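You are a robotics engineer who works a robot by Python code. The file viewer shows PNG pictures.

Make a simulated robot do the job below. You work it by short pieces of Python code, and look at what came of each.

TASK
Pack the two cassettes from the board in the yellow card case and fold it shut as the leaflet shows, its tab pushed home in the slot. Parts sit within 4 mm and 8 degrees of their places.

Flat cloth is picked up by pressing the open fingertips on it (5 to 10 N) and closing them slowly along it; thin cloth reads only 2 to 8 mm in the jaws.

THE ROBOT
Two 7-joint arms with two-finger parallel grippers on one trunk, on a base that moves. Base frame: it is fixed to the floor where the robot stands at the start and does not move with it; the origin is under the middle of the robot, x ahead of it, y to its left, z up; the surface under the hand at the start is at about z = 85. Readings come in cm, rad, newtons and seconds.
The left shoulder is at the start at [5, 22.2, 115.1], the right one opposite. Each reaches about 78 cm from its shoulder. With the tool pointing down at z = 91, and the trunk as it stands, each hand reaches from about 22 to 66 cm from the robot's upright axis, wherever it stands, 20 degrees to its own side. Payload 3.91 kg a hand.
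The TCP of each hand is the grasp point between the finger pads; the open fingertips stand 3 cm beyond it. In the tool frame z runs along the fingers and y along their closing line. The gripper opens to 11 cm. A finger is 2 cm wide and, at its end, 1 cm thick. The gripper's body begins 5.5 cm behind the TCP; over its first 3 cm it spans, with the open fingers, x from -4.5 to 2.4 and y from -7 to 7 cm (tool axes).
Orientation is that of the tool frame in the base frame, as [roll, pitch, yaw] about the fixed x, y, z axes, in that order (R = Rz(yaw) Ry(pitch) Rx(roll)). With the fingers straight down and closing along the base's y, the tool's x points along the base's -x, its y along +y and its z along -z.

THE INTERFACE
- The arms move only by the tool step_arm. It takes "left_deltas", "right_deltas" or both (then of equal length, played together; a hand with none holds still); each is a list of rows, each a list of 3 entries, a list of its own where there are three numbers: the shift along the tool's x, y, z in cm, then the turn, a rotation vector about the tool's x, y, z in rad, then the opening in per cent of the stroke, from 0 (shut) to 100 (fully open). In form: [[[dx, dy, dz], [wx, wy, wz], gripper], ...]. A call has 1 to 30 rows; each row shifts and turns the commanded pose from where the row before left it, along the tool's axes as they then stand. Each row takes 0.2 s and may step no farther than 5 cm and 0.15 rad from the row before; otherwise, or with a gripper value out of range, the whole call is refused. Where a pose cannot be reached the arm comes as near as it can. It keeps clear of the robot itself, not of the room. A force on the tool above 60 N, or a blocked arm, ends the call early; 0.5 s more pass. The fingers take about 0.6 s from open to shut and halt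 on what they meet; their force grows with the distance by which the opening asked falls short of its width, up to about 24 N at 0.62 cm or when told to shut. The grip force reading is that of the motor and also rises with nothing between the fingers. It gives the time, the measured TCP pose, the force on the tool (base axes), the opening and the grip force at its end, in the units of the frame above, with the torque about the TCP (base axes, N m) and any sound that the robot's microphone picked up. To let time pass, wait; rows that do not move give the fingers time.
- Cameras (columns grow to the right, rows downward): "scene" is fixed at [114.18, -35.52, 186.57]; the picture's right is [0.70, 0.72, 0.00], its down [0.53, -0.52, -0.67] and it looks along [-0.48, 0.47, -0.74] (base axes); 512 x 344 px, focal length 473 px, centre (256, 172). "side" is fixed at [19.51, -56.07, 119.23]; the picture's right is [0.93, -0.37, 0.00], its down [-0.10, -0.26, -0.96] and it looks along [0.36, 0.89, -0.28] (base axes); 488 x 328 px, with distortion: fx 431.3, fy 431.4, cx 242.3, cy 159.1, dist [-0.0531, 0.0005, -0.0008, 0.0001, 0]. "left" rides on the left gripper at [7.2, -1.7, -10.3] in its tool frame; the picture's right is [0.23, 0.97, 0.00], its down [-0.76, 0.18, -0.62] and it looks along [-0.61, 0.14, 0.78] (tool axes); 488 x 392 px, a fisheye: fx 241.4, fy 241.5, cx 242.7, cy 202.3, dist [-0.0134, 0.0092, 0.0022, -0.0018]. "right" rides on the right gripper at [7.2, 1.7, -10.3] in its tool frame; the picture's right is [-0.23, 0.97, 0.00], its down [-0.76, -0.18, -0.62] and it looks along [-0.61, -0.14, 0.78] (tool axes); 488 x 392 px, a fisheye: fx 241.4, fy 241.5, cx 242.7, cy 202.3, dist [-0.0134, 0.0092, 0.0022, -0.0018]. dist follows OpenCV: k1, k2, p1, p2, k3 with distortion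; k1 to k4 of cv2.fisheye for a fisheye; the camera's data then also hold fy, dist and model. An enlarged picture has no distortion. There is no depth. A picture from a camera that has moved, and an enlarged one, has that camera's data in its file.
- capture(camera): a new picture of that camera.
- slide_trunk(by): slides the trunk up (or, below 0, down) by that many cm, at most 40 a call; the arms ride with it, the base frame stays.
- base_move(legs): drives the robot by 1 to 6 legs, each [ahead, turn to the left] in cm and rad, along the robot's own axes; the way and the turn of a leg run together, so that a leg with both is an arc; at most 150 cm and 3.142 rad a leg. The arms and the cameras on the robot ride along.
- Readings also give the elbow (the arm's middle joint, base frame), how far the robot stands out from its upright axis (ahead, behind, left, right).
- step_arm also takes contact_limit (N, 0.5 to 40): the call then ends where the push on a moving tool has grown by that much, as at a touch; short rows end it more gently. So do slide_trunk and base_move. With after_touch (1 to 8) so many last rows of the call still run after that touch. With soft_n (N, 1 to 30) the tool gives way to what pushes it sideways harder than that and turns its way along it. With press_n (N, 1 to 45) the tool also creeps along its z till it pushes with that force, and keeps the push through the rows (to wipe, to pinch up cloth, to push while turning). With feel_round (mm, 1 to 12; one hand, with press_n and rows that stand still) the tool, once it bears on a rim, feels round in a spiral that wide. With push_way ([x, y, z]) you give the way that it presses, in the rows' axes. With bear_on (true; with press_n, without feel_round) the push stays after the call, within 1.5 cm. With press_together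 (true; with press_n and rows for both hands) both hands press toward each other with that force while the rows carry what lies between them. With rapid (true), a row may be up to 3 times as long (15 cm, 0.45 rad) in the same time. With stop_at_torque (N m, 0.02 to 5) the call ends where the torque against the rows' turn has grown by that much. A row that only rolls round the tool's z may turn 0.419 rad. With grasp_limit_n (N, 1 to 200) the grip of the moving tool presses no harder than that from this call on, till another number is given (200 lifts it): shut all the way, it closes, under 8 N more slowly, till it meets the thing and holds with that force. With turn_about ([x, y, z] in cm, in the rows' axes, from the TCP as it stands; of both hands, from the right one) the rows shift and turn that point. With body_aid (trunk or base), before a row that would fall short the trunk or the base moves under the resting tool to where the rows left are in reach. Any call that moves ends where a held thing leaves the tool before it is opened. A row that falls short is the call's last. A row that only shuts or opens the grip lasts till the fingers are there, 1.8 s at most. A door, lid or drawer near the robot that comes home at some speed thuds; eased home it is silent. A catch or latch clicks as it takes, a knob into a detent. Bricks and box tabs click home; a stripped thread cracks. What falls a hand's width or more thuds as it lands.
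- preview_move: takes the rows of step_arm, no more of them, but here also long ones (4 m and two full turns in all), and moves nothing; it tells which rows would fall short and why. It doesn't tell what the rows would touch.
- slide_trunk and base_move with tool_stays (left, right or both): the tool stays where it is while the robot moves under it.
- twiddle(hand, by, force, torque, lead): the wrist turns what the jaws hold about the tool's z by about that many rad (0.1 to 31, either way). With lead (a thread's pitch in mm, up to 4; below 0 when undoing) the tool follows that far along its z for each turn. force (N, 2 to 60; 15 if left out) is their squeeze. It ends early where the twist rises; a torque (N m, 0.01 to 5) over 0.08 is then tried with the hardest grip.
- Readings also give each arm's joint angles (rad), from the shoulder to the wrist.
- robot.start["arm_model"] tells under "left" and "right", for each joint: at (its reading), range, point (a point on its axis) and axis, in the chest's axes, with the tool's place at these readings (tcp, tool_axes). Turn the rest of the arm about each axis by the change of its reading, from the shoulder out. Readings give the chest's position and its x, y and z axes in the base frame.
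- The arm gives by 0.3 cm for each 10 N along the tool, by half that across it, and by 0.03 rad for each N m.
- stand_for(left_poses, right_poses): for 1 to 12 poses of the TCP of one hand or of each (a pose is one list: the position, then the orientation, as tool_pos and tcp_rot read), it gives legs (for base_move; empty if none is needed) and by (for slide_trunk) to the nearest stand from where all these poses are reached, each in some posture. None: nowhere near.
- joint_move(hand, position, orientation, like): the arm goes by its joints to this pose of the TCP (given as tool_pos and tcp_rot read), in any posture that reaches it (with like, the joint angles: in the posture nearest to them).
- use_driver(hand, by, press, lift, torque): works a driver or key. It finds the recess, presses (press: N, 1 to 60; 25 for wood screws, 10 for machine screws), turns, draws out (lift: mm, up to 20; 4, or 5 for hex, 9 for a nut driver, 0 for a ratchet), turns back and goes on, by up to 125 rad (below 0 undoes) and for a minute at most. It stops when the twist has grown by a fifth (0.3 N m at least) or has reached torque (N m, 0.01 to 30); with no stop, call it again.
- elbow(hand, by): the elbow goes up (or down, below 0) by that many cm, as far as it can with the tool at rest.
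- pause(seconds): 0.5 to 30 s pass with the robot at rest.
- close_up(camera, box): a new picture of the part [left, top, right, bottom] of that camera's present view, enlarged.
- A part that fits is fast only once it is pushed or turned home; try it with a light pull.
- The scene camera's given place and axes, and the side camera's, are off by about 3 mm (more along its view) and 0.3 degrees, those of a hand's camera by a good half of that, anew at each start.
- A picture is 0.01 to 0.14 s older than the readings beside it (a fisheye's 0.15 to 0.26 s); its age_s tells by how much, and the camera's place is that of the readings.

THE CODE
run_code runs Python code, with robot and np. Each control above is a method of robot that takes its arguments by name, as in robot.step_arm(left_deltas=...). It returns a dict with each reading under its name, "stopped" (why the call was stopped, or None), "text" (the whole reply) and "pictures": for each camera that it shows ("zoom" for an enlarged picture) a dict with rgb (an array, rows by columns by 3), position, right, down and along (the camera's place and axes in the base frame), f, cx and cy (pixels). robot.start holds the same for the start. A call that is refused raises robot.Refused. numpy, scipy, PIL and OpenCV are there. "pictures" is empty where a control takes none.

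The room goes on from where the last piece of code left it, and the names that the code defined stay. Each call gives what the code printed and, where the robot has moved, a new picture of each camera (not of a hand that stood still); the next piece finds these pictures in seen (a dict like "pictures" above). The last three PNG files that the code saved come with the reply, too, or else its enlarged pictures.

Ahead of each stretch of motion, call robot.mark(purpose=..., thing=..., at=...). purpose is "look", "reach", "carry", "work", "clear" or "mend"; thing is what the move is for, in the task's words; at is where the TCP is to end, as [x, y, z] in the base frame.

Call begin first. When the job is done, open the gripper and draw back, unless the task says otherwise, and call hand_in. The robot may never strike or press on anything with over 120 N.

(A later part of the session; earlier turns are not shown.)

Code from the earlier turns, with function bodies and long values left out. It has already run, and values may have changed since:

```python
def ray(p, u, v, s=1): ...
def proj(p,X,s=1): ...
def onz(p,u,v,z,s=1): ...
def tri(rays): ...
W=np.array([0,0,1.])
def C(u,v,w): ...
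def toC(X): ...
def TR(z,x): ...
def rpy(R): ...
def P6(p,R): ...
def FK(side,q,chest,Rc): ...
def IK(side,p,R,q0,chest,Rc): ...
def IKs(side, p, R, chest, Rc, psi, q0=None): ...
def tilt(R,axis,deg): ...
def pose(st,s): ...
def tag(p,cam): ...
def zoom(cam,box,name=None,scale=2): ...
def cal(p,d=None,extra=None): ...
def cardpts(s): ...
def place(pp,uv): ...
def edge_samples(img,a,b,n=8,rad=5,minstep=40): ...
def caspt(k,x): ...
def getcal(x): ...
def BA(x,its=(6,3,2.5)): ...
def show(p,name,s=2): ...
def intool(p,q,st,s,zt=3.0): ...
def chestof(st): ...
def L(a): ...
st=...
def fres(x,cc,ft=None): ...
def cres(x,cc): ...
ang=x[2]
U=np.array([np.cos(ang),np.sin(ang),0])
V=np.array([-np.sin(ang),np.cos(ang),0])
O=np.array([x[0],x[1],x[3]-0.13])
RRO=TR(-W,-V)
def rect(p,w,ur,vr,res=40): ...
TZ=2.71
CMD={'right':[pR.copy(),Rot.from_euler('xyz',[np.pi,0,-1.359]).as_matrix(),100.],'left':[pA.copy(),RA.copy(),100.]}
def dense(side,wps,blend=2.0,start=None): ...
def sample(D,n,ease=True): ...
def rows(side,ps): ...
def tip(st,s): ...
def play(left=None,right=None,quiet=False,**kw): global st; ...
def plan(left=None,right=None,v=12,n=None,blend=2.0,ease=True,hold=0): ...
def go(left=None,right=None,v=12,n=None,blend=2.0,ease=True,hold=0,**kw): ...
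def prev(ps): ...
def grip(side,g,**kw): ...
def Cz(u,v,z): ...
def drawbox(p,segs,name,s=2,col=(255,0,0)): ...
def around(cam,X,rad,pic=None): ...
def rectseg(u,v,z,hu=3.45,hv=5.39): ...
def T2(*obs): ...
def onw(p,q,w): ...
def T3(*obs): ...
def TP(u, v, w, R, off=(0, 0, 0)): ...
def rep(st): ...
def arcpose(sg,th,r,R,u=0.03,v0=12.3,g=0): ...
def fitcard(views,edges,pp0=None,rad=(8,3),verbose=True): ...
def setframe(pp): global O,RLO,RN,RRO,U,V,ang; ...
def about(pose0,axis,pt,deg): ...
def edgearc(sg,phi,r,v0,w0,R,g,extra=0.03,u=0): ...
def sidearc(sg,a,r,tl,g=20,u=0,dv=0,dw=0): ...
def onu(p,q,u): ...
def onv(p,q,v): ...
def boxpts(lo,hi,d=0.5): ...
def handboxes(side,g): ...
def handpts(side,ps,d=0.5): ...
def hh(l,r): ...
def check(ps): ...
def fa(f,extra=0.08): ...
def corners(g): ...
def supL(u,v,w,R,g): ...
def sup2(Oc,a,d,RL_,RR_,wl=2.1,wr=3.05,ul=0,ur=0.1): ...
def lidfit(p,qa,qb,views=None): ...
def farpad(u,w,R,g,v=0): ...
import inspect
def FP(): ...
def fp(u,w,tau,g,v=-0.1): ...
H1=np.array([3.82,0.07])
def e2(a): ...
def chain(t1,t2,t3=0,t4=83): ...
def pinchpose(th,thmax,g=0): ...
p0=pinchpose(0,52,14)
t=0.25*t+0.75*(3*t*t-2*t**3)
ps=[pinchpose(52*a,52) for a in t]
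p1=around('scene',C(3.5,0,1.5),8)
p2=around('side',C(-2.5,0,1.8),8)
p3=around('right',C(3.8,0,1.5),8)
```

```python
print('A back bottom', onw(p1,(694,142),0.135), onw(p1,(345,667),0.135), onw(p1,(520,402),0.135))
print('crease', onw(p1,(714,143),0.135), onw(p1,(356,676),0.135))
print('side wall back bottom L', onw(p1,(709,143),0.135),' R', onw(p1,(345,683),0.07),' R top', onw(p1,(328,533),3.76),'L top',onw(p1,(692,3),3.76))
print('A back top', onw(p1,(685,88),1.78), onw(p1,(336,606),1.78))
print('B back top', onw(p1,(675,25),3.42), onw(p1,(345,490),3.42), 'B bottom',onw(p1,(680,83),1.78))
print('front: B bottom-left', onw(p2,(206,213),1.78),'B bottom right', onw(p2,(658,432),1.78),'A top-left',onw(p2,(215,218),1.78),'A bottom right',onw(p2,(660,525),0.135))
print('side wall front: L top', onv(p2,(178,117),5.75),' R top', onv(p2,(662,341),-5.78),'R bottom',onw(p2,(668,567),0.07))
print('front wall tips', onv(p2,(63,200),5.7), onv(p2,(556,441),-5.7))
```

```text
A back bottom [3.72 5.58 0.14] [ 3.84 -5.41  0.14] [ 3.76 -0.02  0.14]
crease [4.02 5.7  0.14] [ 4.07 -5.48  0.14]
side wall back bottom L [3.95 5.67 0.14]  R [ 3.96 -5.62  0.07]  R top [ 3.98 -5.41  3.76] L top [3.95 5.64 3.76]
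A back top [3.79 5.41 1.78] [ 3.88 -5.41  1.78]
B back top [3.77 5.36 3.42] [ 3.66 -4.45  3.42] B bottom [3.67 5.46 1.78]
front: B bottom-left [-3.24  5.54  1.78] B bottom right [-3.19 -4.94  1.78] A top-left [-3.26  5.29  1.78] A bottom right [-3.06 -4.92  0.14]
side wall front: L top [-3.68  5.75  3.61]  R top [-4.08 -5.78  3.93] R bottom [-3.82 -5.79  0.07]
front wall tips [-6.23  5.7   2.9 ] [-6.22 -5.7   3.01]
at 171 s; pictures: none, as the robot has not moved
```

```python
On=O+0.12*U; setframe([On[0],On[1],ang]); H1=np.array([3.85,0.07]); print(O,ang)
def nb(u,w,tau,g=2,v=-0.1):
    R=tilt(RRO,V,tau); return [TP(u,v,w,R,(0,g*0.055+1,0)),R,g]   # outer tip edge of the near finger
tg=nb(18.3,5.3,9)
robot.mark(purpose='reach',thing='lid of the card case',at=L(nb(17.6,1.3,12)[0]))
grip('right',13,grasp_limit_n=200,quiet=True)
c=CMD['right']
ps=plan(right=[[c[0]-0.5*c[1][:,2]+0.6*U,tilt(RRO,V,-29),13],nb(16.3,8.8,-8,6),tg],v=11,blend=3)
prev(ps); check(ps)
play(**ps,quiet=True); FP()
p2=around('side',C(12,0,3),12); show(p2,'b.png')
p1=around('scene',C(13,0,3),10); show(p1,'a.png')
p3=around('right',C(16,0,3),6); show(p3,'c.png')
```

```text
[48.85  3.28 85.28] 0.3525759005656553
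preview: every row is in reach
hand gap [ 5.1  6.8  8.8 11.  12.9 14.4 15.5 16.2]
right lowest [9.6 9.6 9.3 8.8 7.9 6.7 5.6 5. ]
far pad [19.36  0.04  5.18] F right uvw [-0.03 -0.09  0.1 ] F left [1.2  0.94 7.8 ] M [-0.02, 0.01, -0.02] 8
at 173 s; pictures: scene, right, side, b.png, a.png, c.png
```

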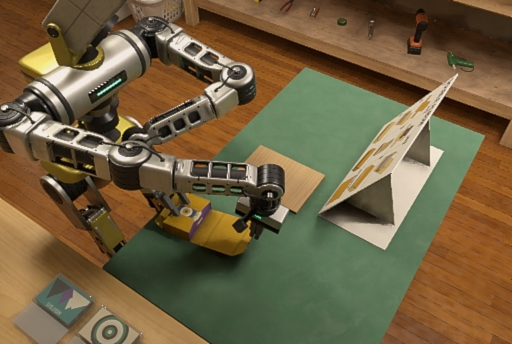

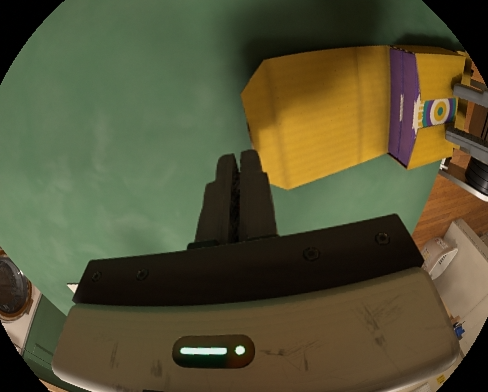

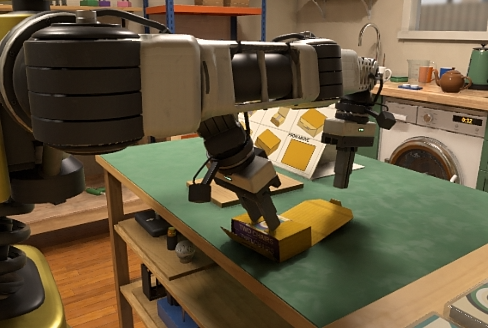

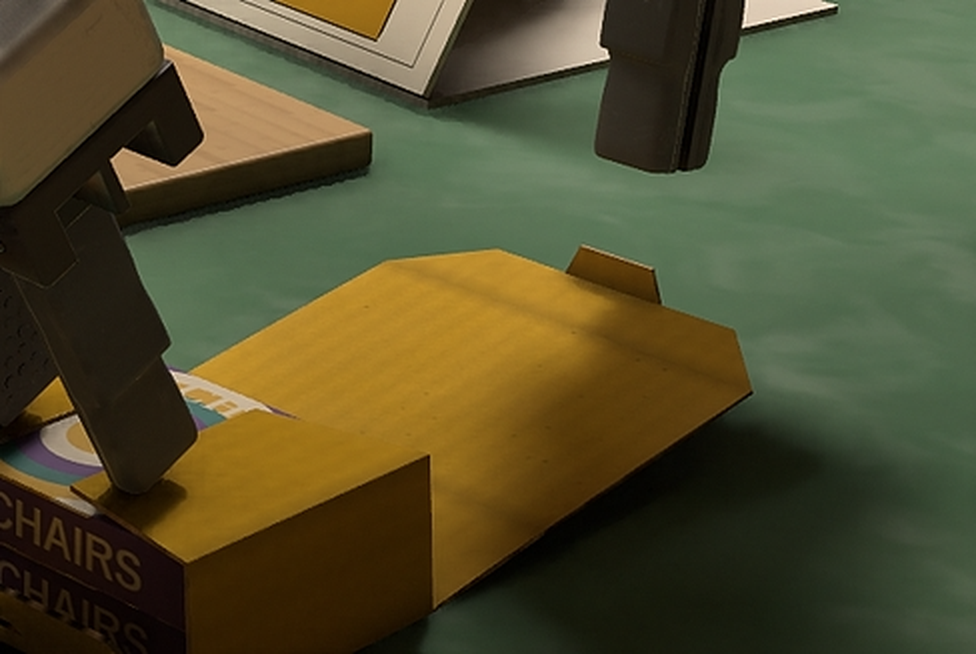

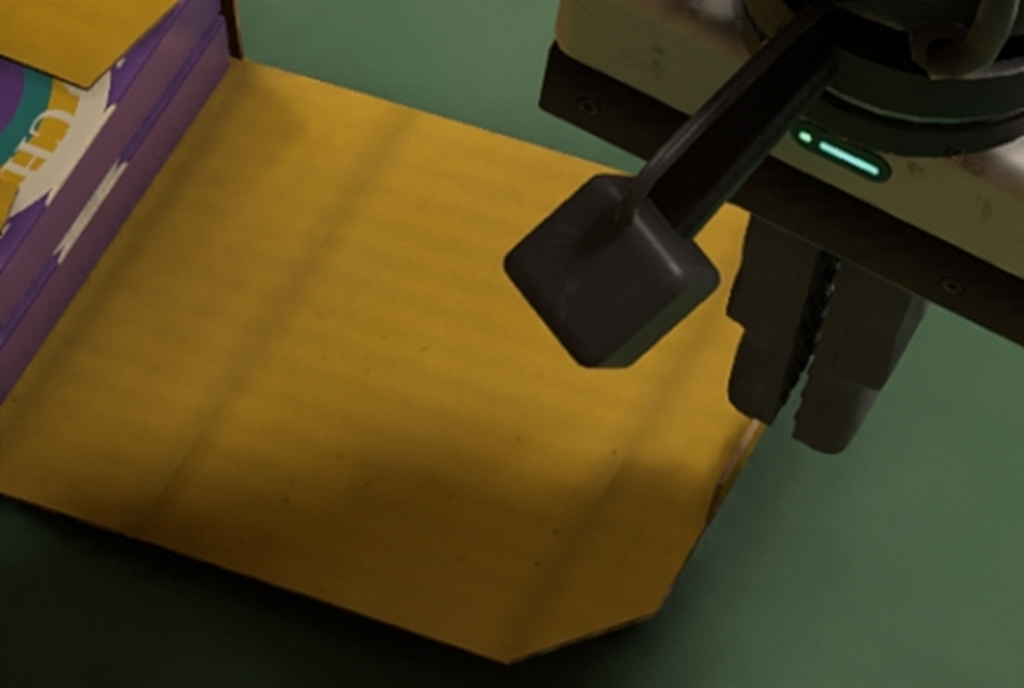

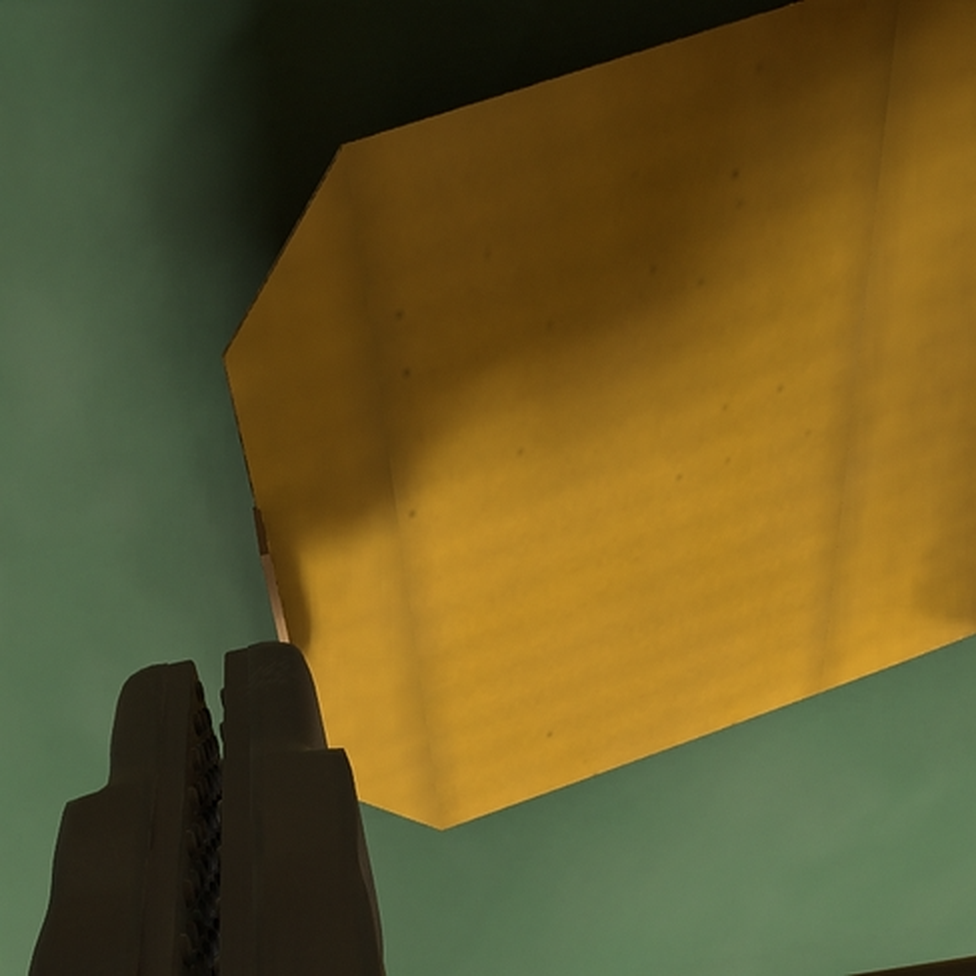

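```python
print('lip hinge',T2((p1,(509,661)),(p2,(751,391)),(p3,(342,146))))
print('lip corner',T2((p1,(655,613)),(p2,(735,331)),(p3,(224,358))))
print('tab root',T2((p1,(707,523)),(p2,(659,303)),(p3,(259,508))))
print('tab tip',T2((p1,(718,484)),(p2,(652,269)),(p3,(268,554))))
print('finger',T2((p1,(793,433)),(p2,(684,171)),(p3,(192,661))), st['right_finger_gap'])
for tau in (8,10,12,14):
    prev({'right':[nb(18.4,3,8),nb(18.1,0.6,tau)]})
```

```text
lip hinge (array([15.95, -5.57,  1.62]), array([0.03, 0.02, 0.05]))
lip corner (array([18.07, -3.61,  1.98]), array([0.04, 0.  , 0.04]))
tab root (array([18.05, -1.41,  2.03]), array([0.02, 0.06, 0.05]))
tab tip (array([18.13, -1.04,  2.85]), array([0.04, 0.03, 0.05]))
finger (array([19.62, -0.79,  5.1 ]), array([0.08, 0.03, 0.09])) 0.28
preview: every row is in reach
preview: every row is in reach
preview: right hand would fall short: row 2 (row 2: joint 4 at its end (1 is at the shoulder); short by 1.3 cm and 0.035 rad; no clear posture reaches the last pose from here; it does with the base 10.0 cm ahead and 0.0 to the left; it does with the tool turned by [0.175, -0.489, 0.0] rad about the base axes; with body_aid the robot looks for a place from which the rows are in reach)
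preview: right hand would fall short: row 2 (row 2: the arm is stretched; short by 1.7 cm and 0.07 rad; no clear posture reaches the last pose from here; it does with the base 10.0 cm ahead and 0.0 to the left; it does with the tool turned by [0.175, -0.489, 0.0] rad about the base axes; with body_aid the robot looks for a place from which the rows are in reach)
at 173 s; pictures: scene, side
```

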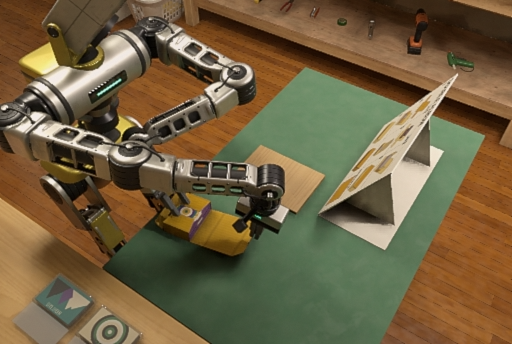

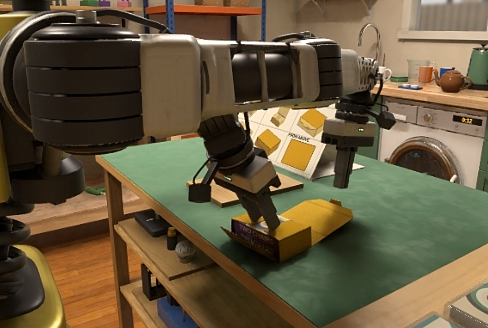

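```python
p3=around('right',C(17.9,-0.6,2.3),2.0); show(p3,'c.png'); print(toC(cal(p3)['position']))
p2=around('side',C(17.6,-1.5,2.2),4.5); show(p2,'b.png')
p1=around('scene',C(17.6,-1.5,2.2),4.5); show(p1,'a.png')
```

```text
[19.83 -7.33 18.46]
at 173 s; pictures: c.png, b.png, a.png
```

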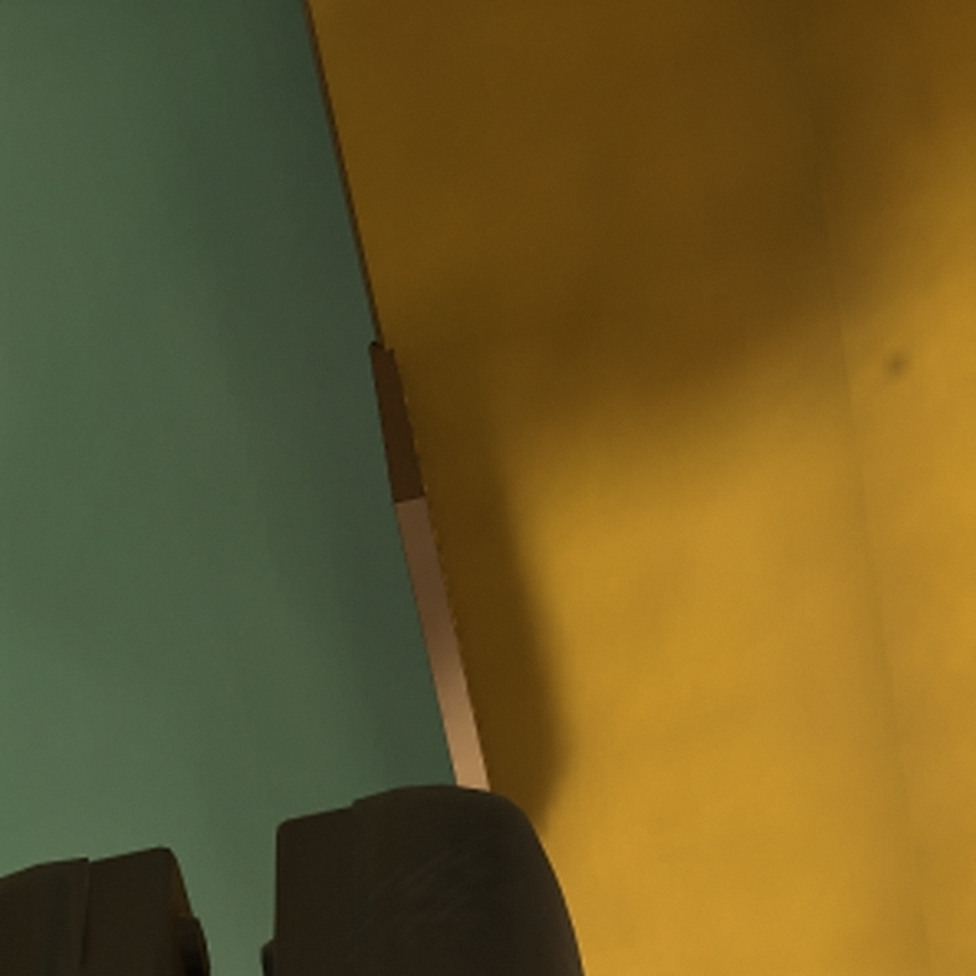

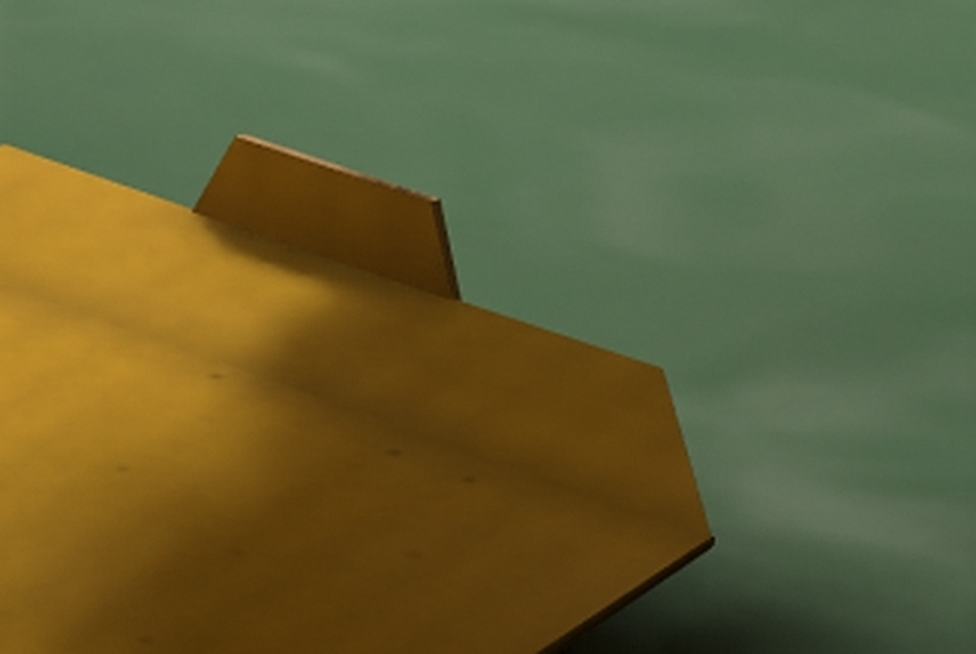

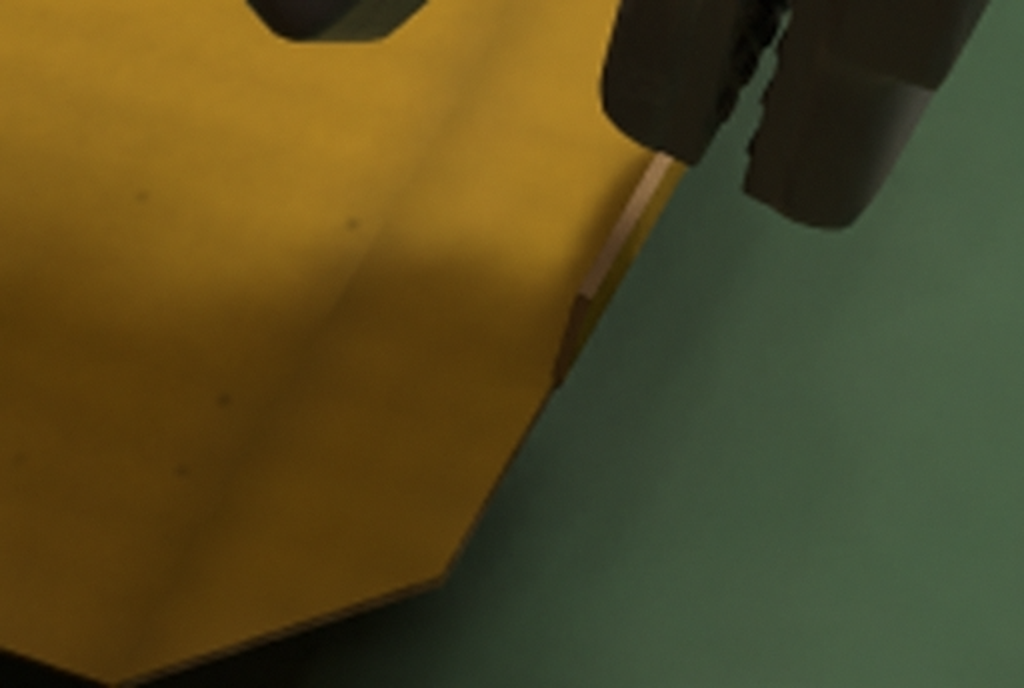

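```python
ps=[nb(18.4,4.7,9),nb(18.5,3.7,9),nb(18.5,2.9,9),nb(18.35,2.5,9),nb(18.05,2.45,9),nb(17.85,2.45,9),nb(17.72,2.45,9)]
robot.mark(purpose='mend',thing='tab of the card case',at=L(ps[-1][0]))
play(right=ps,quiet=True); FP()
p3=around('right',C(17.9,-0.6,2.3),3.0); show(p3,'c.png')
p2=around('side',C(17.6,-1.5,2.2),4.5); show(p2,'b.png')
p1=around('scene',C(17.6,-1.5,2.2),4.5); show(p1,'a.png')
```

```text
far pad [19.02 -0.04  2.15] F right uvw [ 1.61 -0.27  0.  ] F left [-0.09  1.2   7.  ] M [0.03, -0.04, -0.01] 8
at 175 s; pictures: scene, right, side, c.png, b.png, a.png
```

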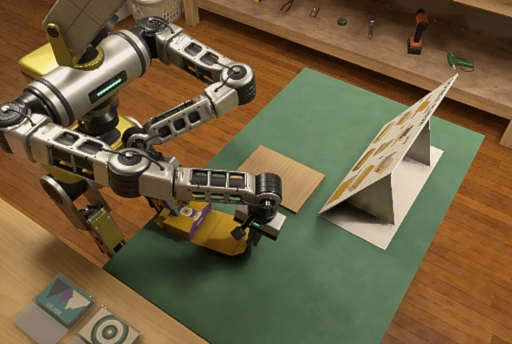

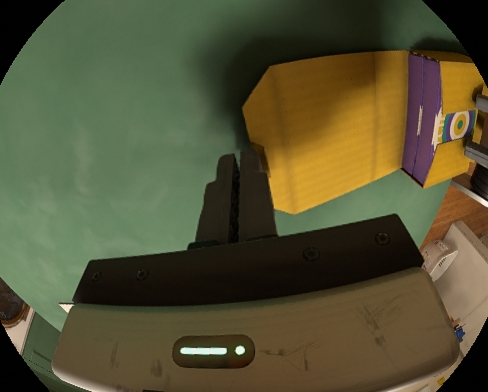

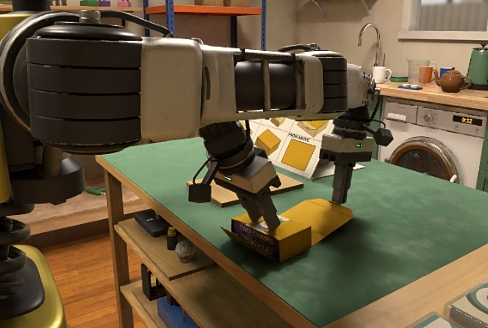

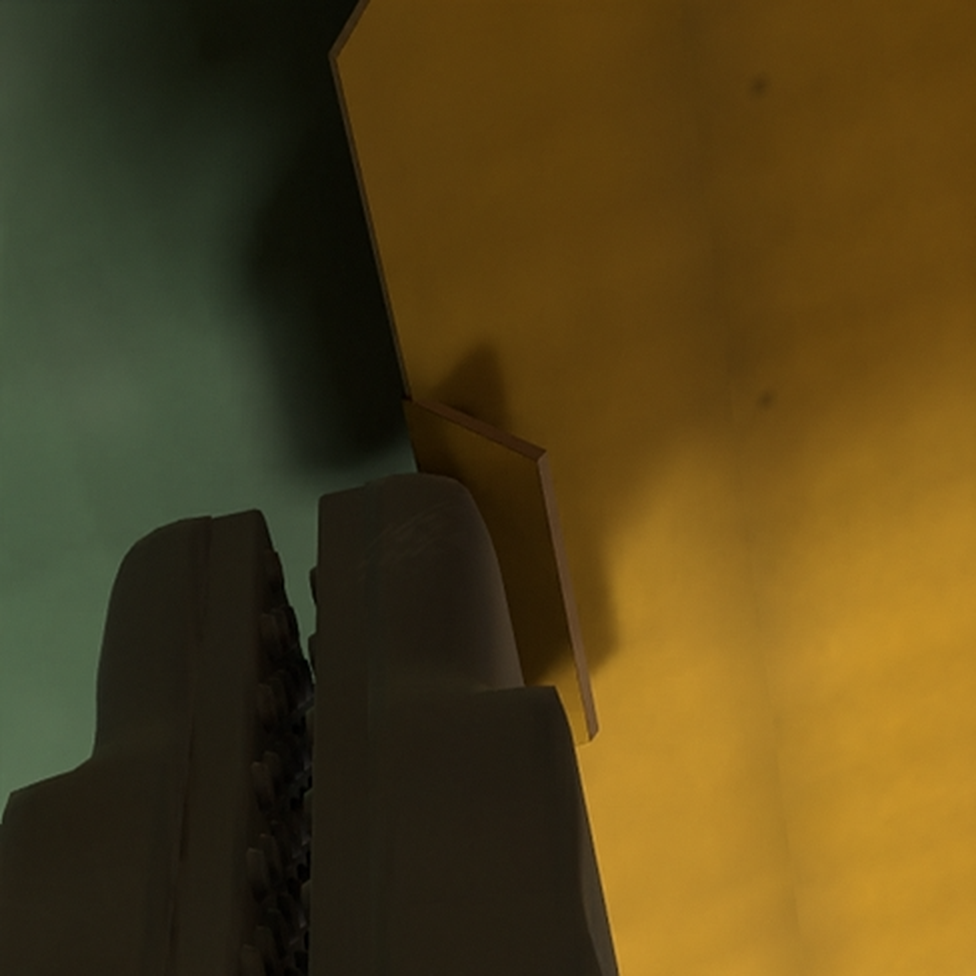

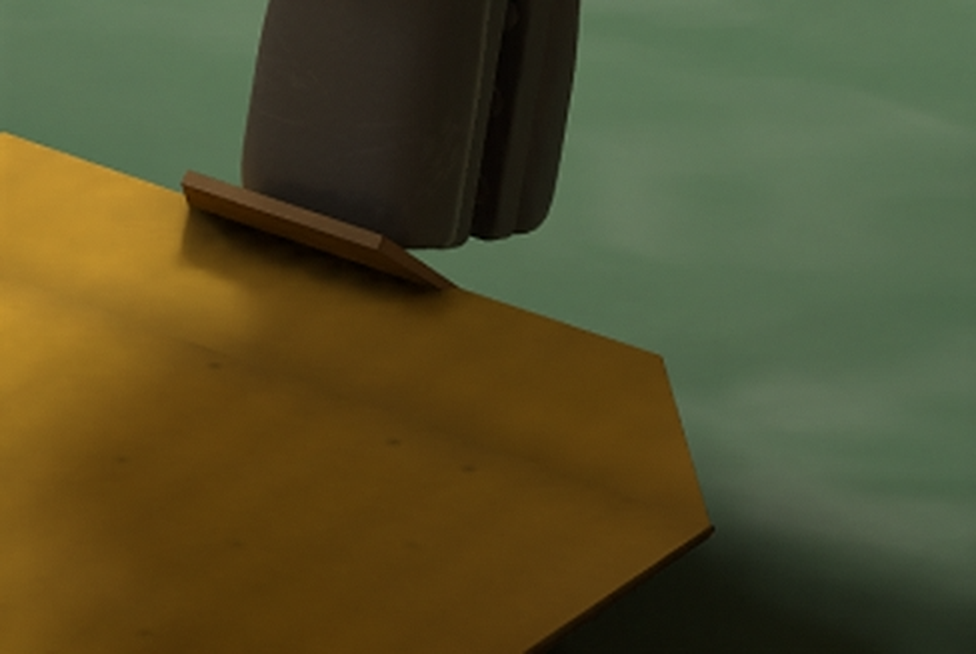

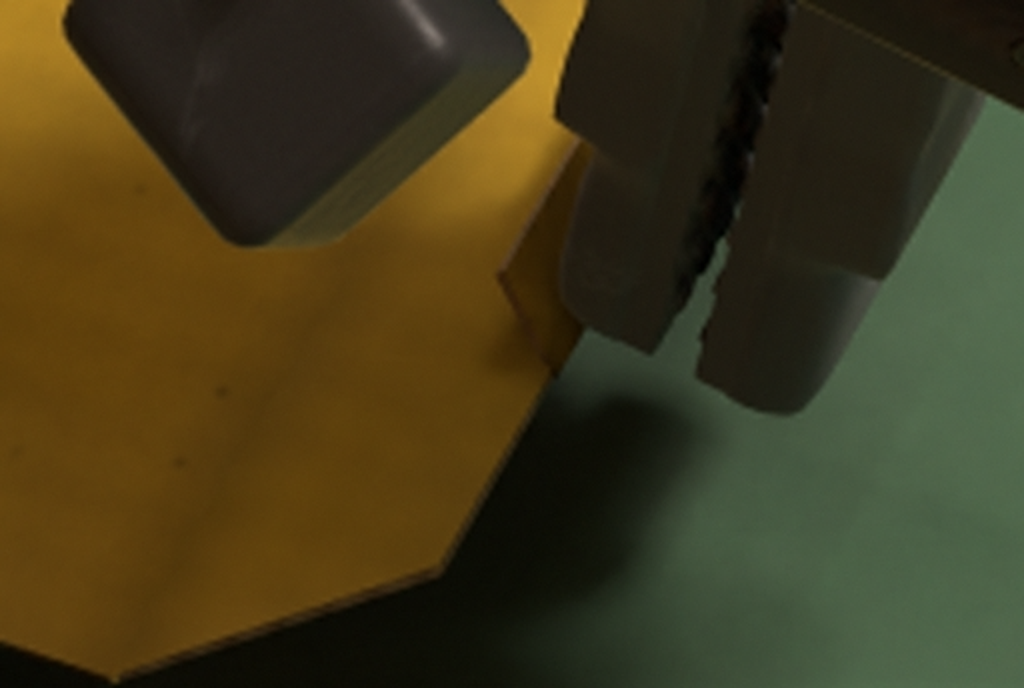

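```python
def endpush(th,s,tau,ex=0.0):
    t2=1.5+0.42*(th-9); t1=th-t2
    h4=chain(t1,t2,min(4,(th-9)*0.3)+1)[2]
    d=e2(90-tau); nrm=e2(-tau)
    p=h4+(0.07-ex)*nrm-s*d
    return nb(p[0],p[1],tau)
ps=[nb(18.05,2.42,9),nb(18.35,2.2,9),nb(18.35,1.6,9),nb(18.2,1.05,9),nb(18.0,0.9,9)]
for th,s,tau,ex in [(9.5,1.2,9.3,0.10),(11.5,1.25,10,0.12),(15,1.3,11,0.12),(20,1.35,12.5,0.12),(26,1.4,15,0.1),(33,1.5,18,0.08),(40,1.55,21,0.05),(46,1.6,23.5,0.0)]:
    ps.append(endpush(th,s,tau,ex))
print([np.round(toC(p[0]+p[1]@np.array([0,1.11,TZ])),2)[[0,2]].tolist() for p in ps])
pv=robot.preview_move(right_deltas=rows('right',ps))['text']; print(pv)
if 'every row' in pv:
    robot.mark(purpose='work',thing='back wall and lid of the card case',at=L(nb(1.3,6.5,25)[0]))
    play(right=ps,quiet=True); FP()
    p2=around('side',C(9,0,6),15); show(p2,'b.png')
    p3=around('right',C(14.4,0,9),4); show(p3,'c.png')
    p1=around('scene',C(10,0,6),12); show(p1,'a.png')
```

```text
[[18.05, 2.42], [18.35, 2.2], [18.35, 1.6], [18.2, 1.05], [18.0, 0.9], [17.79, 1.18], [17.66, 1.6], [17.45, 2.35], [17.06, 3.42], [16.49, 4.62], [15.67, 5.9], [14.72, 7.13], [13.82, 8.08]]
every row is in reach
far pad [17.52 -0.02  5.  ] F right uvw [4.56 0.24 2.4 ] F left [-2.05  1.08  8.3 ] M [-0.02, -0.05, 0.08] 8
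at 178 s; pictures: scene, right, side, b.png, c.png, a.png
```

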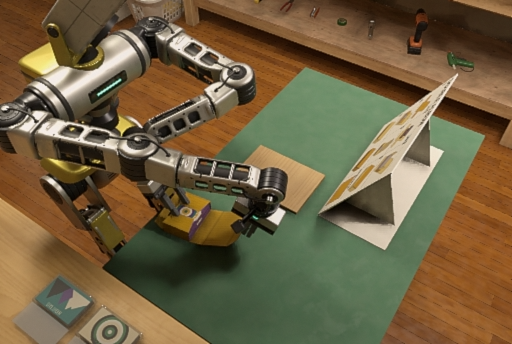

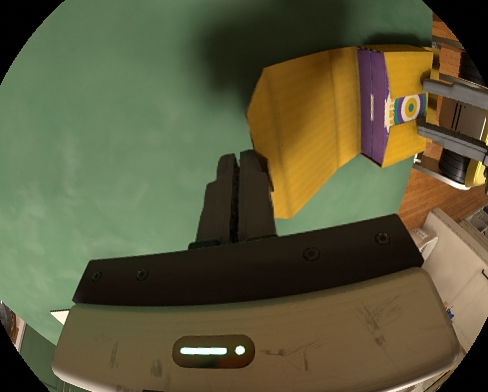

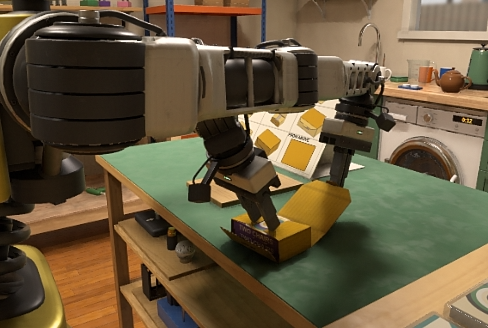

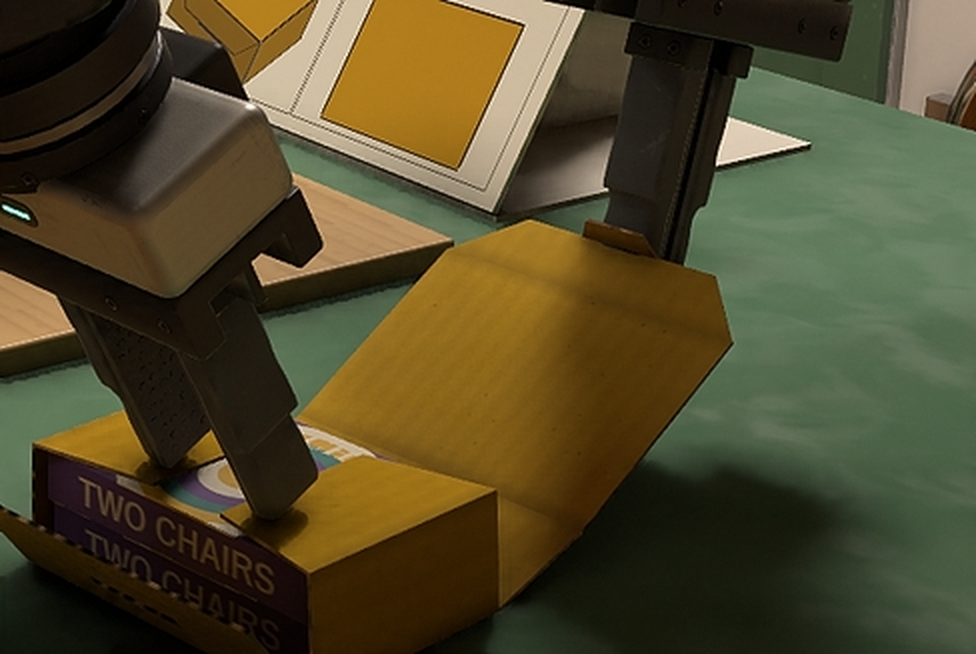

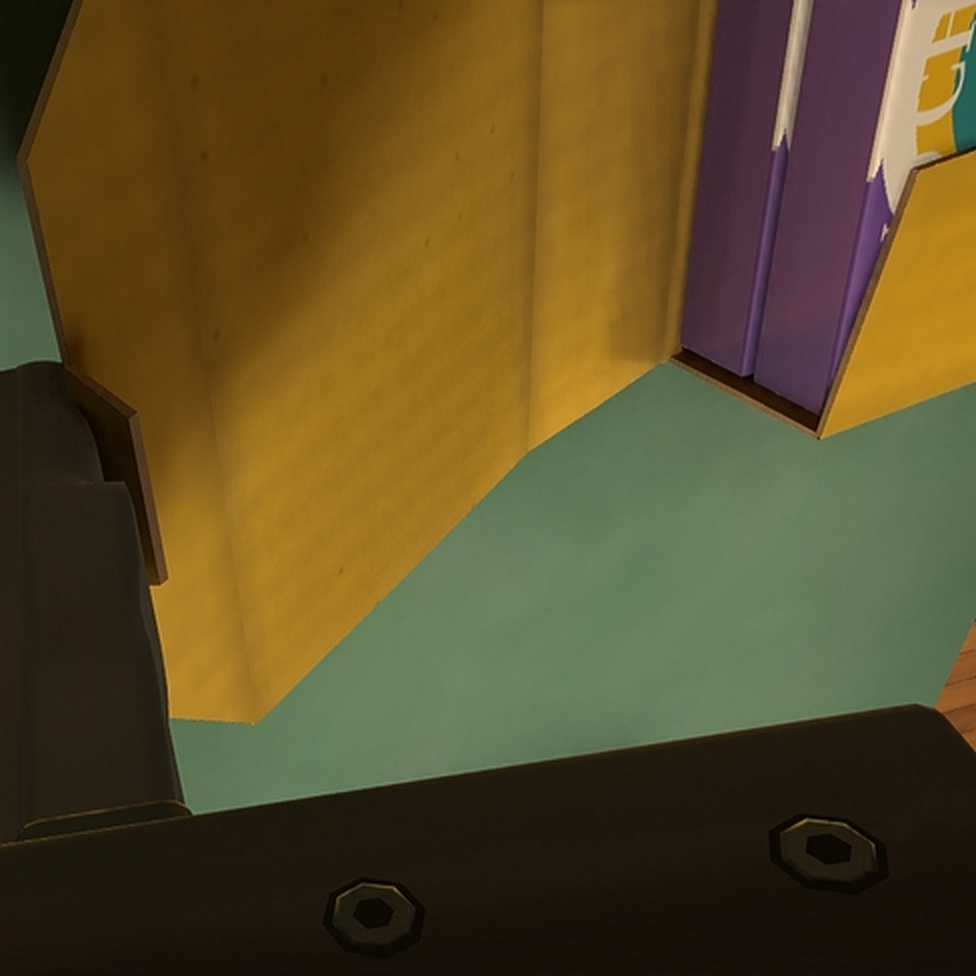

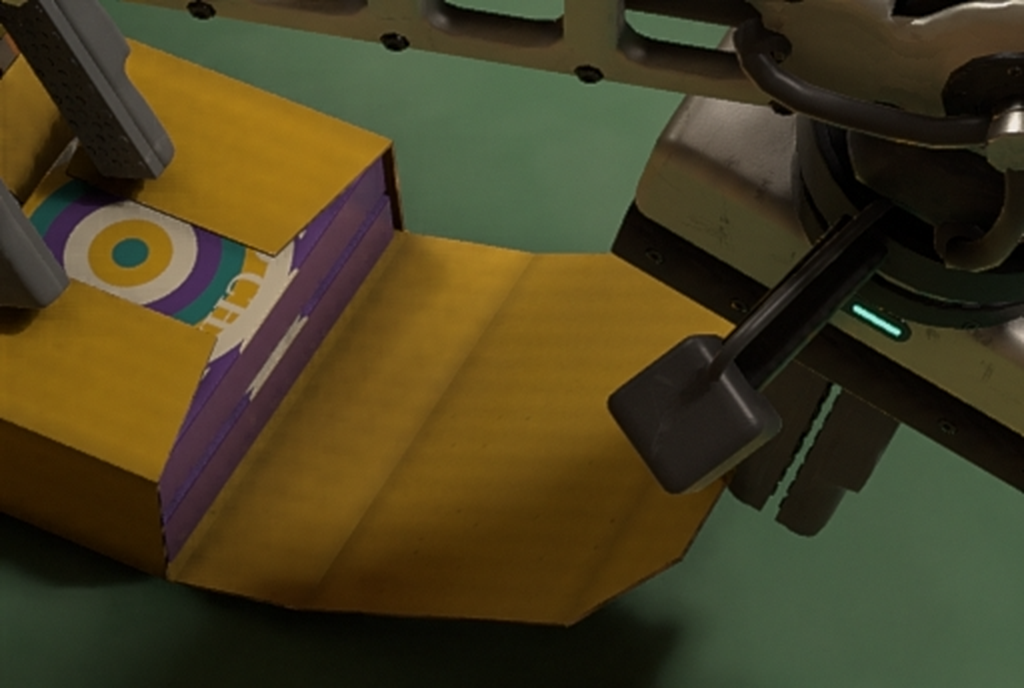

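```python
print(st['text'])
P_,R_=pose(st,'right')
def NB():
    P_,R_=pose(st,'right'); g=st['right_finger_gap']; f=np.array(st['right_force']); fl=np.array(st['left_force'])
    print('near back edge',toC(P_+R_@np.array([0,g/2+1,TZ])),'tau',round(np.degrees(np.arcsin(-R_[:,2]@U)),1),'out',round(np.degrees(np.arcsin(R_[:,2]@V)),1),'F R',np.round([f@U,f@V,f@W],1),'F L',np.round([fl@U,fl@V,fl@W],1),'cmd err',np.round(toC(P_)-toC(CMD['right'][0]),2))
NB()
print('lip hinge',T2((p1,(569,625)),(p2,(732,344))),'lip corner',T2((p1,(683,559)),(p2,(718,278)),(p3,(22,158))),'lid hinge',T2((p1,(300,609)),(p2,(580,537))))
print('tab root',T2((p2,(655,256)),(p3,(68,364))),'tip',T2((p2,(644,237)),(p3,(134,414))))
```

```text
time: 178.0
left_tool_pos: [46.17, 2.39, 91.82]
left_tcp_rot: [-3.14, 0.486, -2.85]
left_force: [-2.3, 0.3, 8.3]
left_still pressing with: 8
left_moment: [-0.01, -0.01, -0.03]
left_finger_gap: 3.37
left_finger_force: 0.2
left_joint angles: [1.522, 0.021, -1.754, 2.009, 1.031, -1.679, 2.121]
left_elbow: [43.16, 27.65, 112.83]
right_tool_pos: [65.93, 9.55, 92.9]
right_tcp_rot: [2.856, 0.0, -1.219]
right_force: [4.2, 1.8, 2.4]
right_moment: [-0.02, -0.05, 0.08]
right_finger_gap: 0.17
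right_finger_force: 0.0
right_joint angles: [1.515, -0.3, -1.696, 0.164, 1.752, -1.775, -1.272]
right_elbow: [46.74, -4.49, 113.01]
right hand out of reach, approached as far as the arm can: row 11 (row 11: the arm is stretched; short by 0.5 cm and 0.017 rad)
right joints allow a turn about the tool's z of: [4.189, -1.745]
trunk travel left (down, up): [-38.9, 9.4]
robot x, y, heading: [12.22, 0.94, 0.173]
stands out: [64.7, 29.3, 29.3, 29.3]
chest position: [12.26, 1.17, 114.77]
chest axes: [[0.984, 0.178, 0.0003], [-0.178, 0.984, -0.0002], [-0.0003, 0.0001, 1.0]]
stops so far: 2, the hardest at 60 N
near back edge [16.39 -0.01  5.33] tau 16.4 out 0.0 F R [4.6 0.2 2.4] F L [-2.1  1.1  8.3] cmd err [ 2.28  0.08 -2.5 ]
lip hinge (array([14.65, -5.65,  5.23]), array([0., 0.])) lip corner (array([16.59, -3.72,  6.39]), array([0.07, 0.01, 0.07])) lid hinge (array([ 7.39, -5.69,  1.12]), array([0.02, 0.02]))
tab root (array([16.6 , -1.42,  6.42]), array([0.12, 0.12])) tip (array([16.24, -1.1 ,  7.13]), array([0.02, 0.02]))
at 178 s; pictures: none, as the robot has not moved
```

```python
P_,R_=pose(st,'right'); CMD['right']=[P_,R_,2]
def edgepush(th,t2,r,tau,v=-0.1):
    h2=chain(th-t2,t2)[0]; p=h2+r*e2(th)+0.07*e2(th-90); return nb(p[0],p[1],tau,2,v)
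ps=[endpush(*a) for a in [(35,1.05,16.2,0.05),(40,1.1,16.5,0.05),(47,1.25,18.5,0.0),(54,1.55,21),(60,1.95,23),(64.5,2.25,24)]]
ps+=[edgepush(*a) for a in [(71,28,8.05,25),(78,32,7.7,26),(80,35,6.6,27),(80,36,5.2,27),(81,37,4.0,27),(86,39,3.2,27),(97,42,3.0,26.5),(110,44,3.05,26),(119,45,3.2,25.5),(124,46,3.3,25)]]
print([np.round(toC(p[0]+p[1]@np.array([0,1.11,TZ])),2)[[0,2]].tolist() for p in ps])
print('wrist u',[round(toC(p[0]-19*p[1][:,2])[0],1) for p in [CMD['right']]+ps])
check({'right':ps+[edgepush(138,48,3.5,25)]})
pv=robot.preview_move(right_deltas=rows('right',ps))['text']; print(pv)
if 'every row' in pv:
    play(right=ps,quiet=True); NB(); print([l for l in st['text'].split('\n') if 'reach' in l or 'sound' in l])
    p2=around('side',C(2,0,7),15); show(p2,'b.png')
    p1=around('scene',C(2,0,6),13); show(p1,'a.png')
```

```text
[[15.63, 6.68], [14.97, 7.52], [13.91, 8.53], [12.62, 9.29], [11.35, 9.71], [10.36, 9.96], [9.46, 10.39], [8.3, 10.46], [7.89, 9.39], [7.7, 7.96], [7.42, 6.79], [6.87, 6.18], [5.85, 6.33], [4.5, 6.61], [3.46, 6.75], [2.89, 6.76]]
wrist u [np.float64(23.6), np.float64(22.8), np.float64(22.2), np.float64(21.9), np.float64(21.4), np.float64(20.9), np.float64(20.2), np.float64(19.6), np.float64(18.8), np.float64(18.7), np.float64(18.5), np.float64(18.3), np.float64(17.7), np.float64(16.5), np.float64(15.0), np.float64(13.8), np.float64(13.1)]
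hand gap [14.8 14.3 13.9 13.4 12.7 12.1 11.2 10.1  9.8  9.   8.3  7.7  6.7  5.5  4.7  4.1  2.6]
right lowest [6.1 6.9 7.8 8.5 8.8 9.1 9.4 9.5 8.4 6.9 5.8 5.2 5.3 5.6 5.8 5.8 5.5]
every row is in reach
near back edge [ 2.44 -0.23  6.85] tau 25.3 out 0.2 F R [-0.1 -0.7  0.3] F L [-1.5 -0.1  7.7] cmd err [-0.44 -0.14  0.08]
[]
at 182 s; pictures: scene, right, side, b.png, a.png
```

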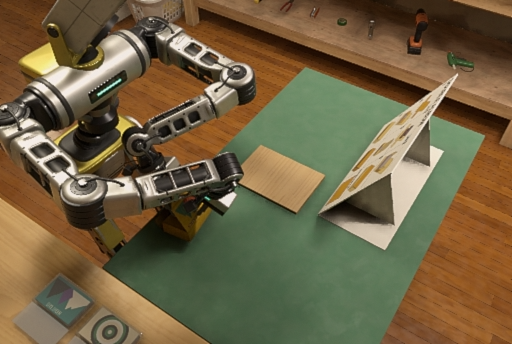

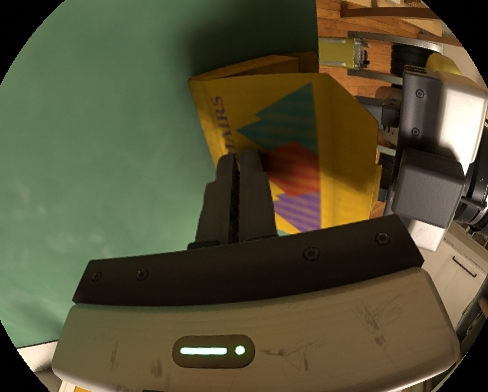

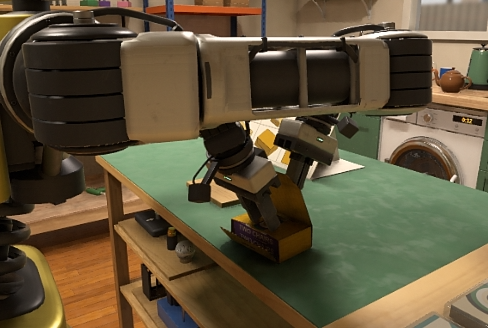

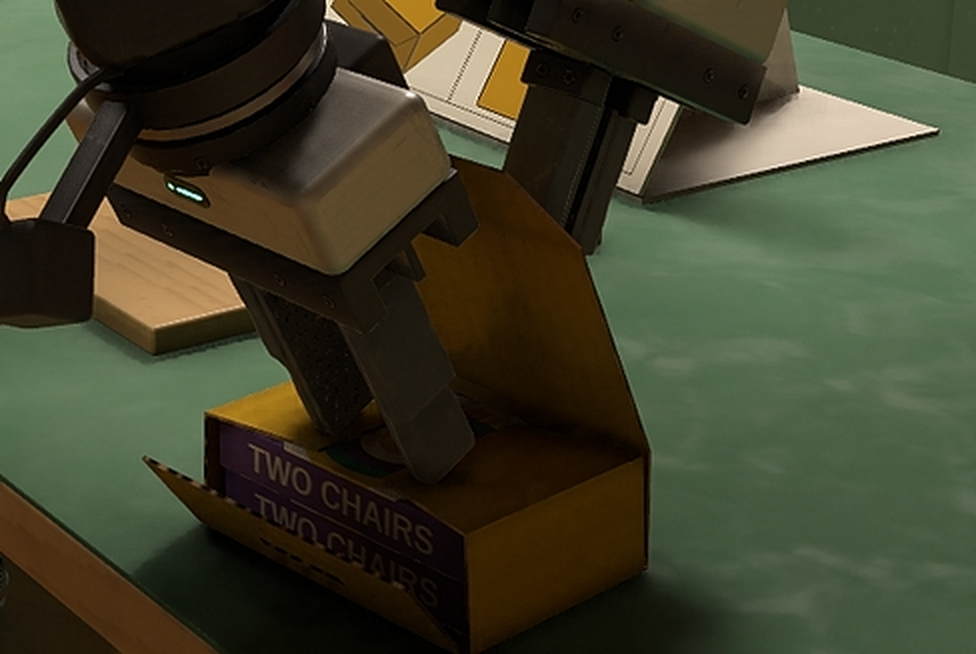

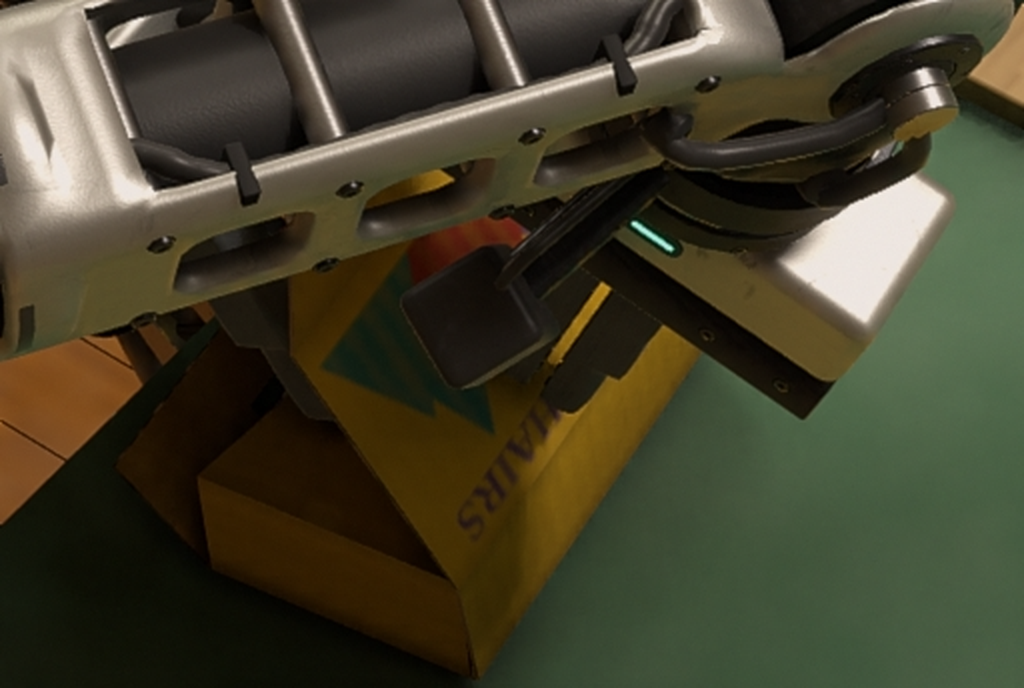

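```python
P_,R_=pose(st,'right'); CMD['right'][0]=P_.copy()
p3=around('right',C(-1,-1,11),7); show(p3,'c.png')
p4=dict(robot.capture(camera='left')['pictures']['left']); p4['cam']='left'; show(p4,'a.png')
print('lip hinge',onv(p2,(582,250),-5.7),'lip corner',onv(p2,(503,171),-3.7),'lid hinge',onv(p2,(649,450),-5.7),T2((p1,(457,590)),(p2,(649,450))),'base',T2((p1,(472,678)),(p2,(645,570))))
print('side top back',T2((p1,(449,577)),(p2,(640,458))),'side top front',T2((p1,(198,476)),(p2,(467,535))),'side bottom front',T2((p1,(212,568)),(p2,(470,651))))
print('left tips',[toC(pose(st,'left')[0]+pose(st,'left')[1]@np.array(a)) for a in [(1,0,TZ),(-1,0,TZ),(-1.05,0,-5.5),(-2.4,0,-5.5),(-4.5,0,-5.5)]])
```

```text
lip hinge [ 0.24 -5.7  11.13] lip corner [-0.92 -3.7  13.22] lid hinge [ 3.69 -5.7   3.97] (array([ 3.77, -5.69,  3.91]), array([0.05, 0.05])) base (array([ 3.74, -5.73,  0.02]), array([0., 0.]))
side top back (array([ 3.41, -5.52,  3.8 ]), array([0.08, 0.08])) side top front (array([-3.92, -5.46,  3.68]), array([0.01, 0.01])) side bottom front (array([-3.92, -5.75,  0.15]), array([0.04, 0.04]))
left tips [array([-2.42,  0.07,  3.68]), array([-0.66, -0.04,  4.62]), array([-4.45,  0.2 , 11.89]), array([-3.26,  0.13, 12.52]), array([-1.41,  0.02, 13.51])]
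at 182 s; pictures: c.png, a.png
```

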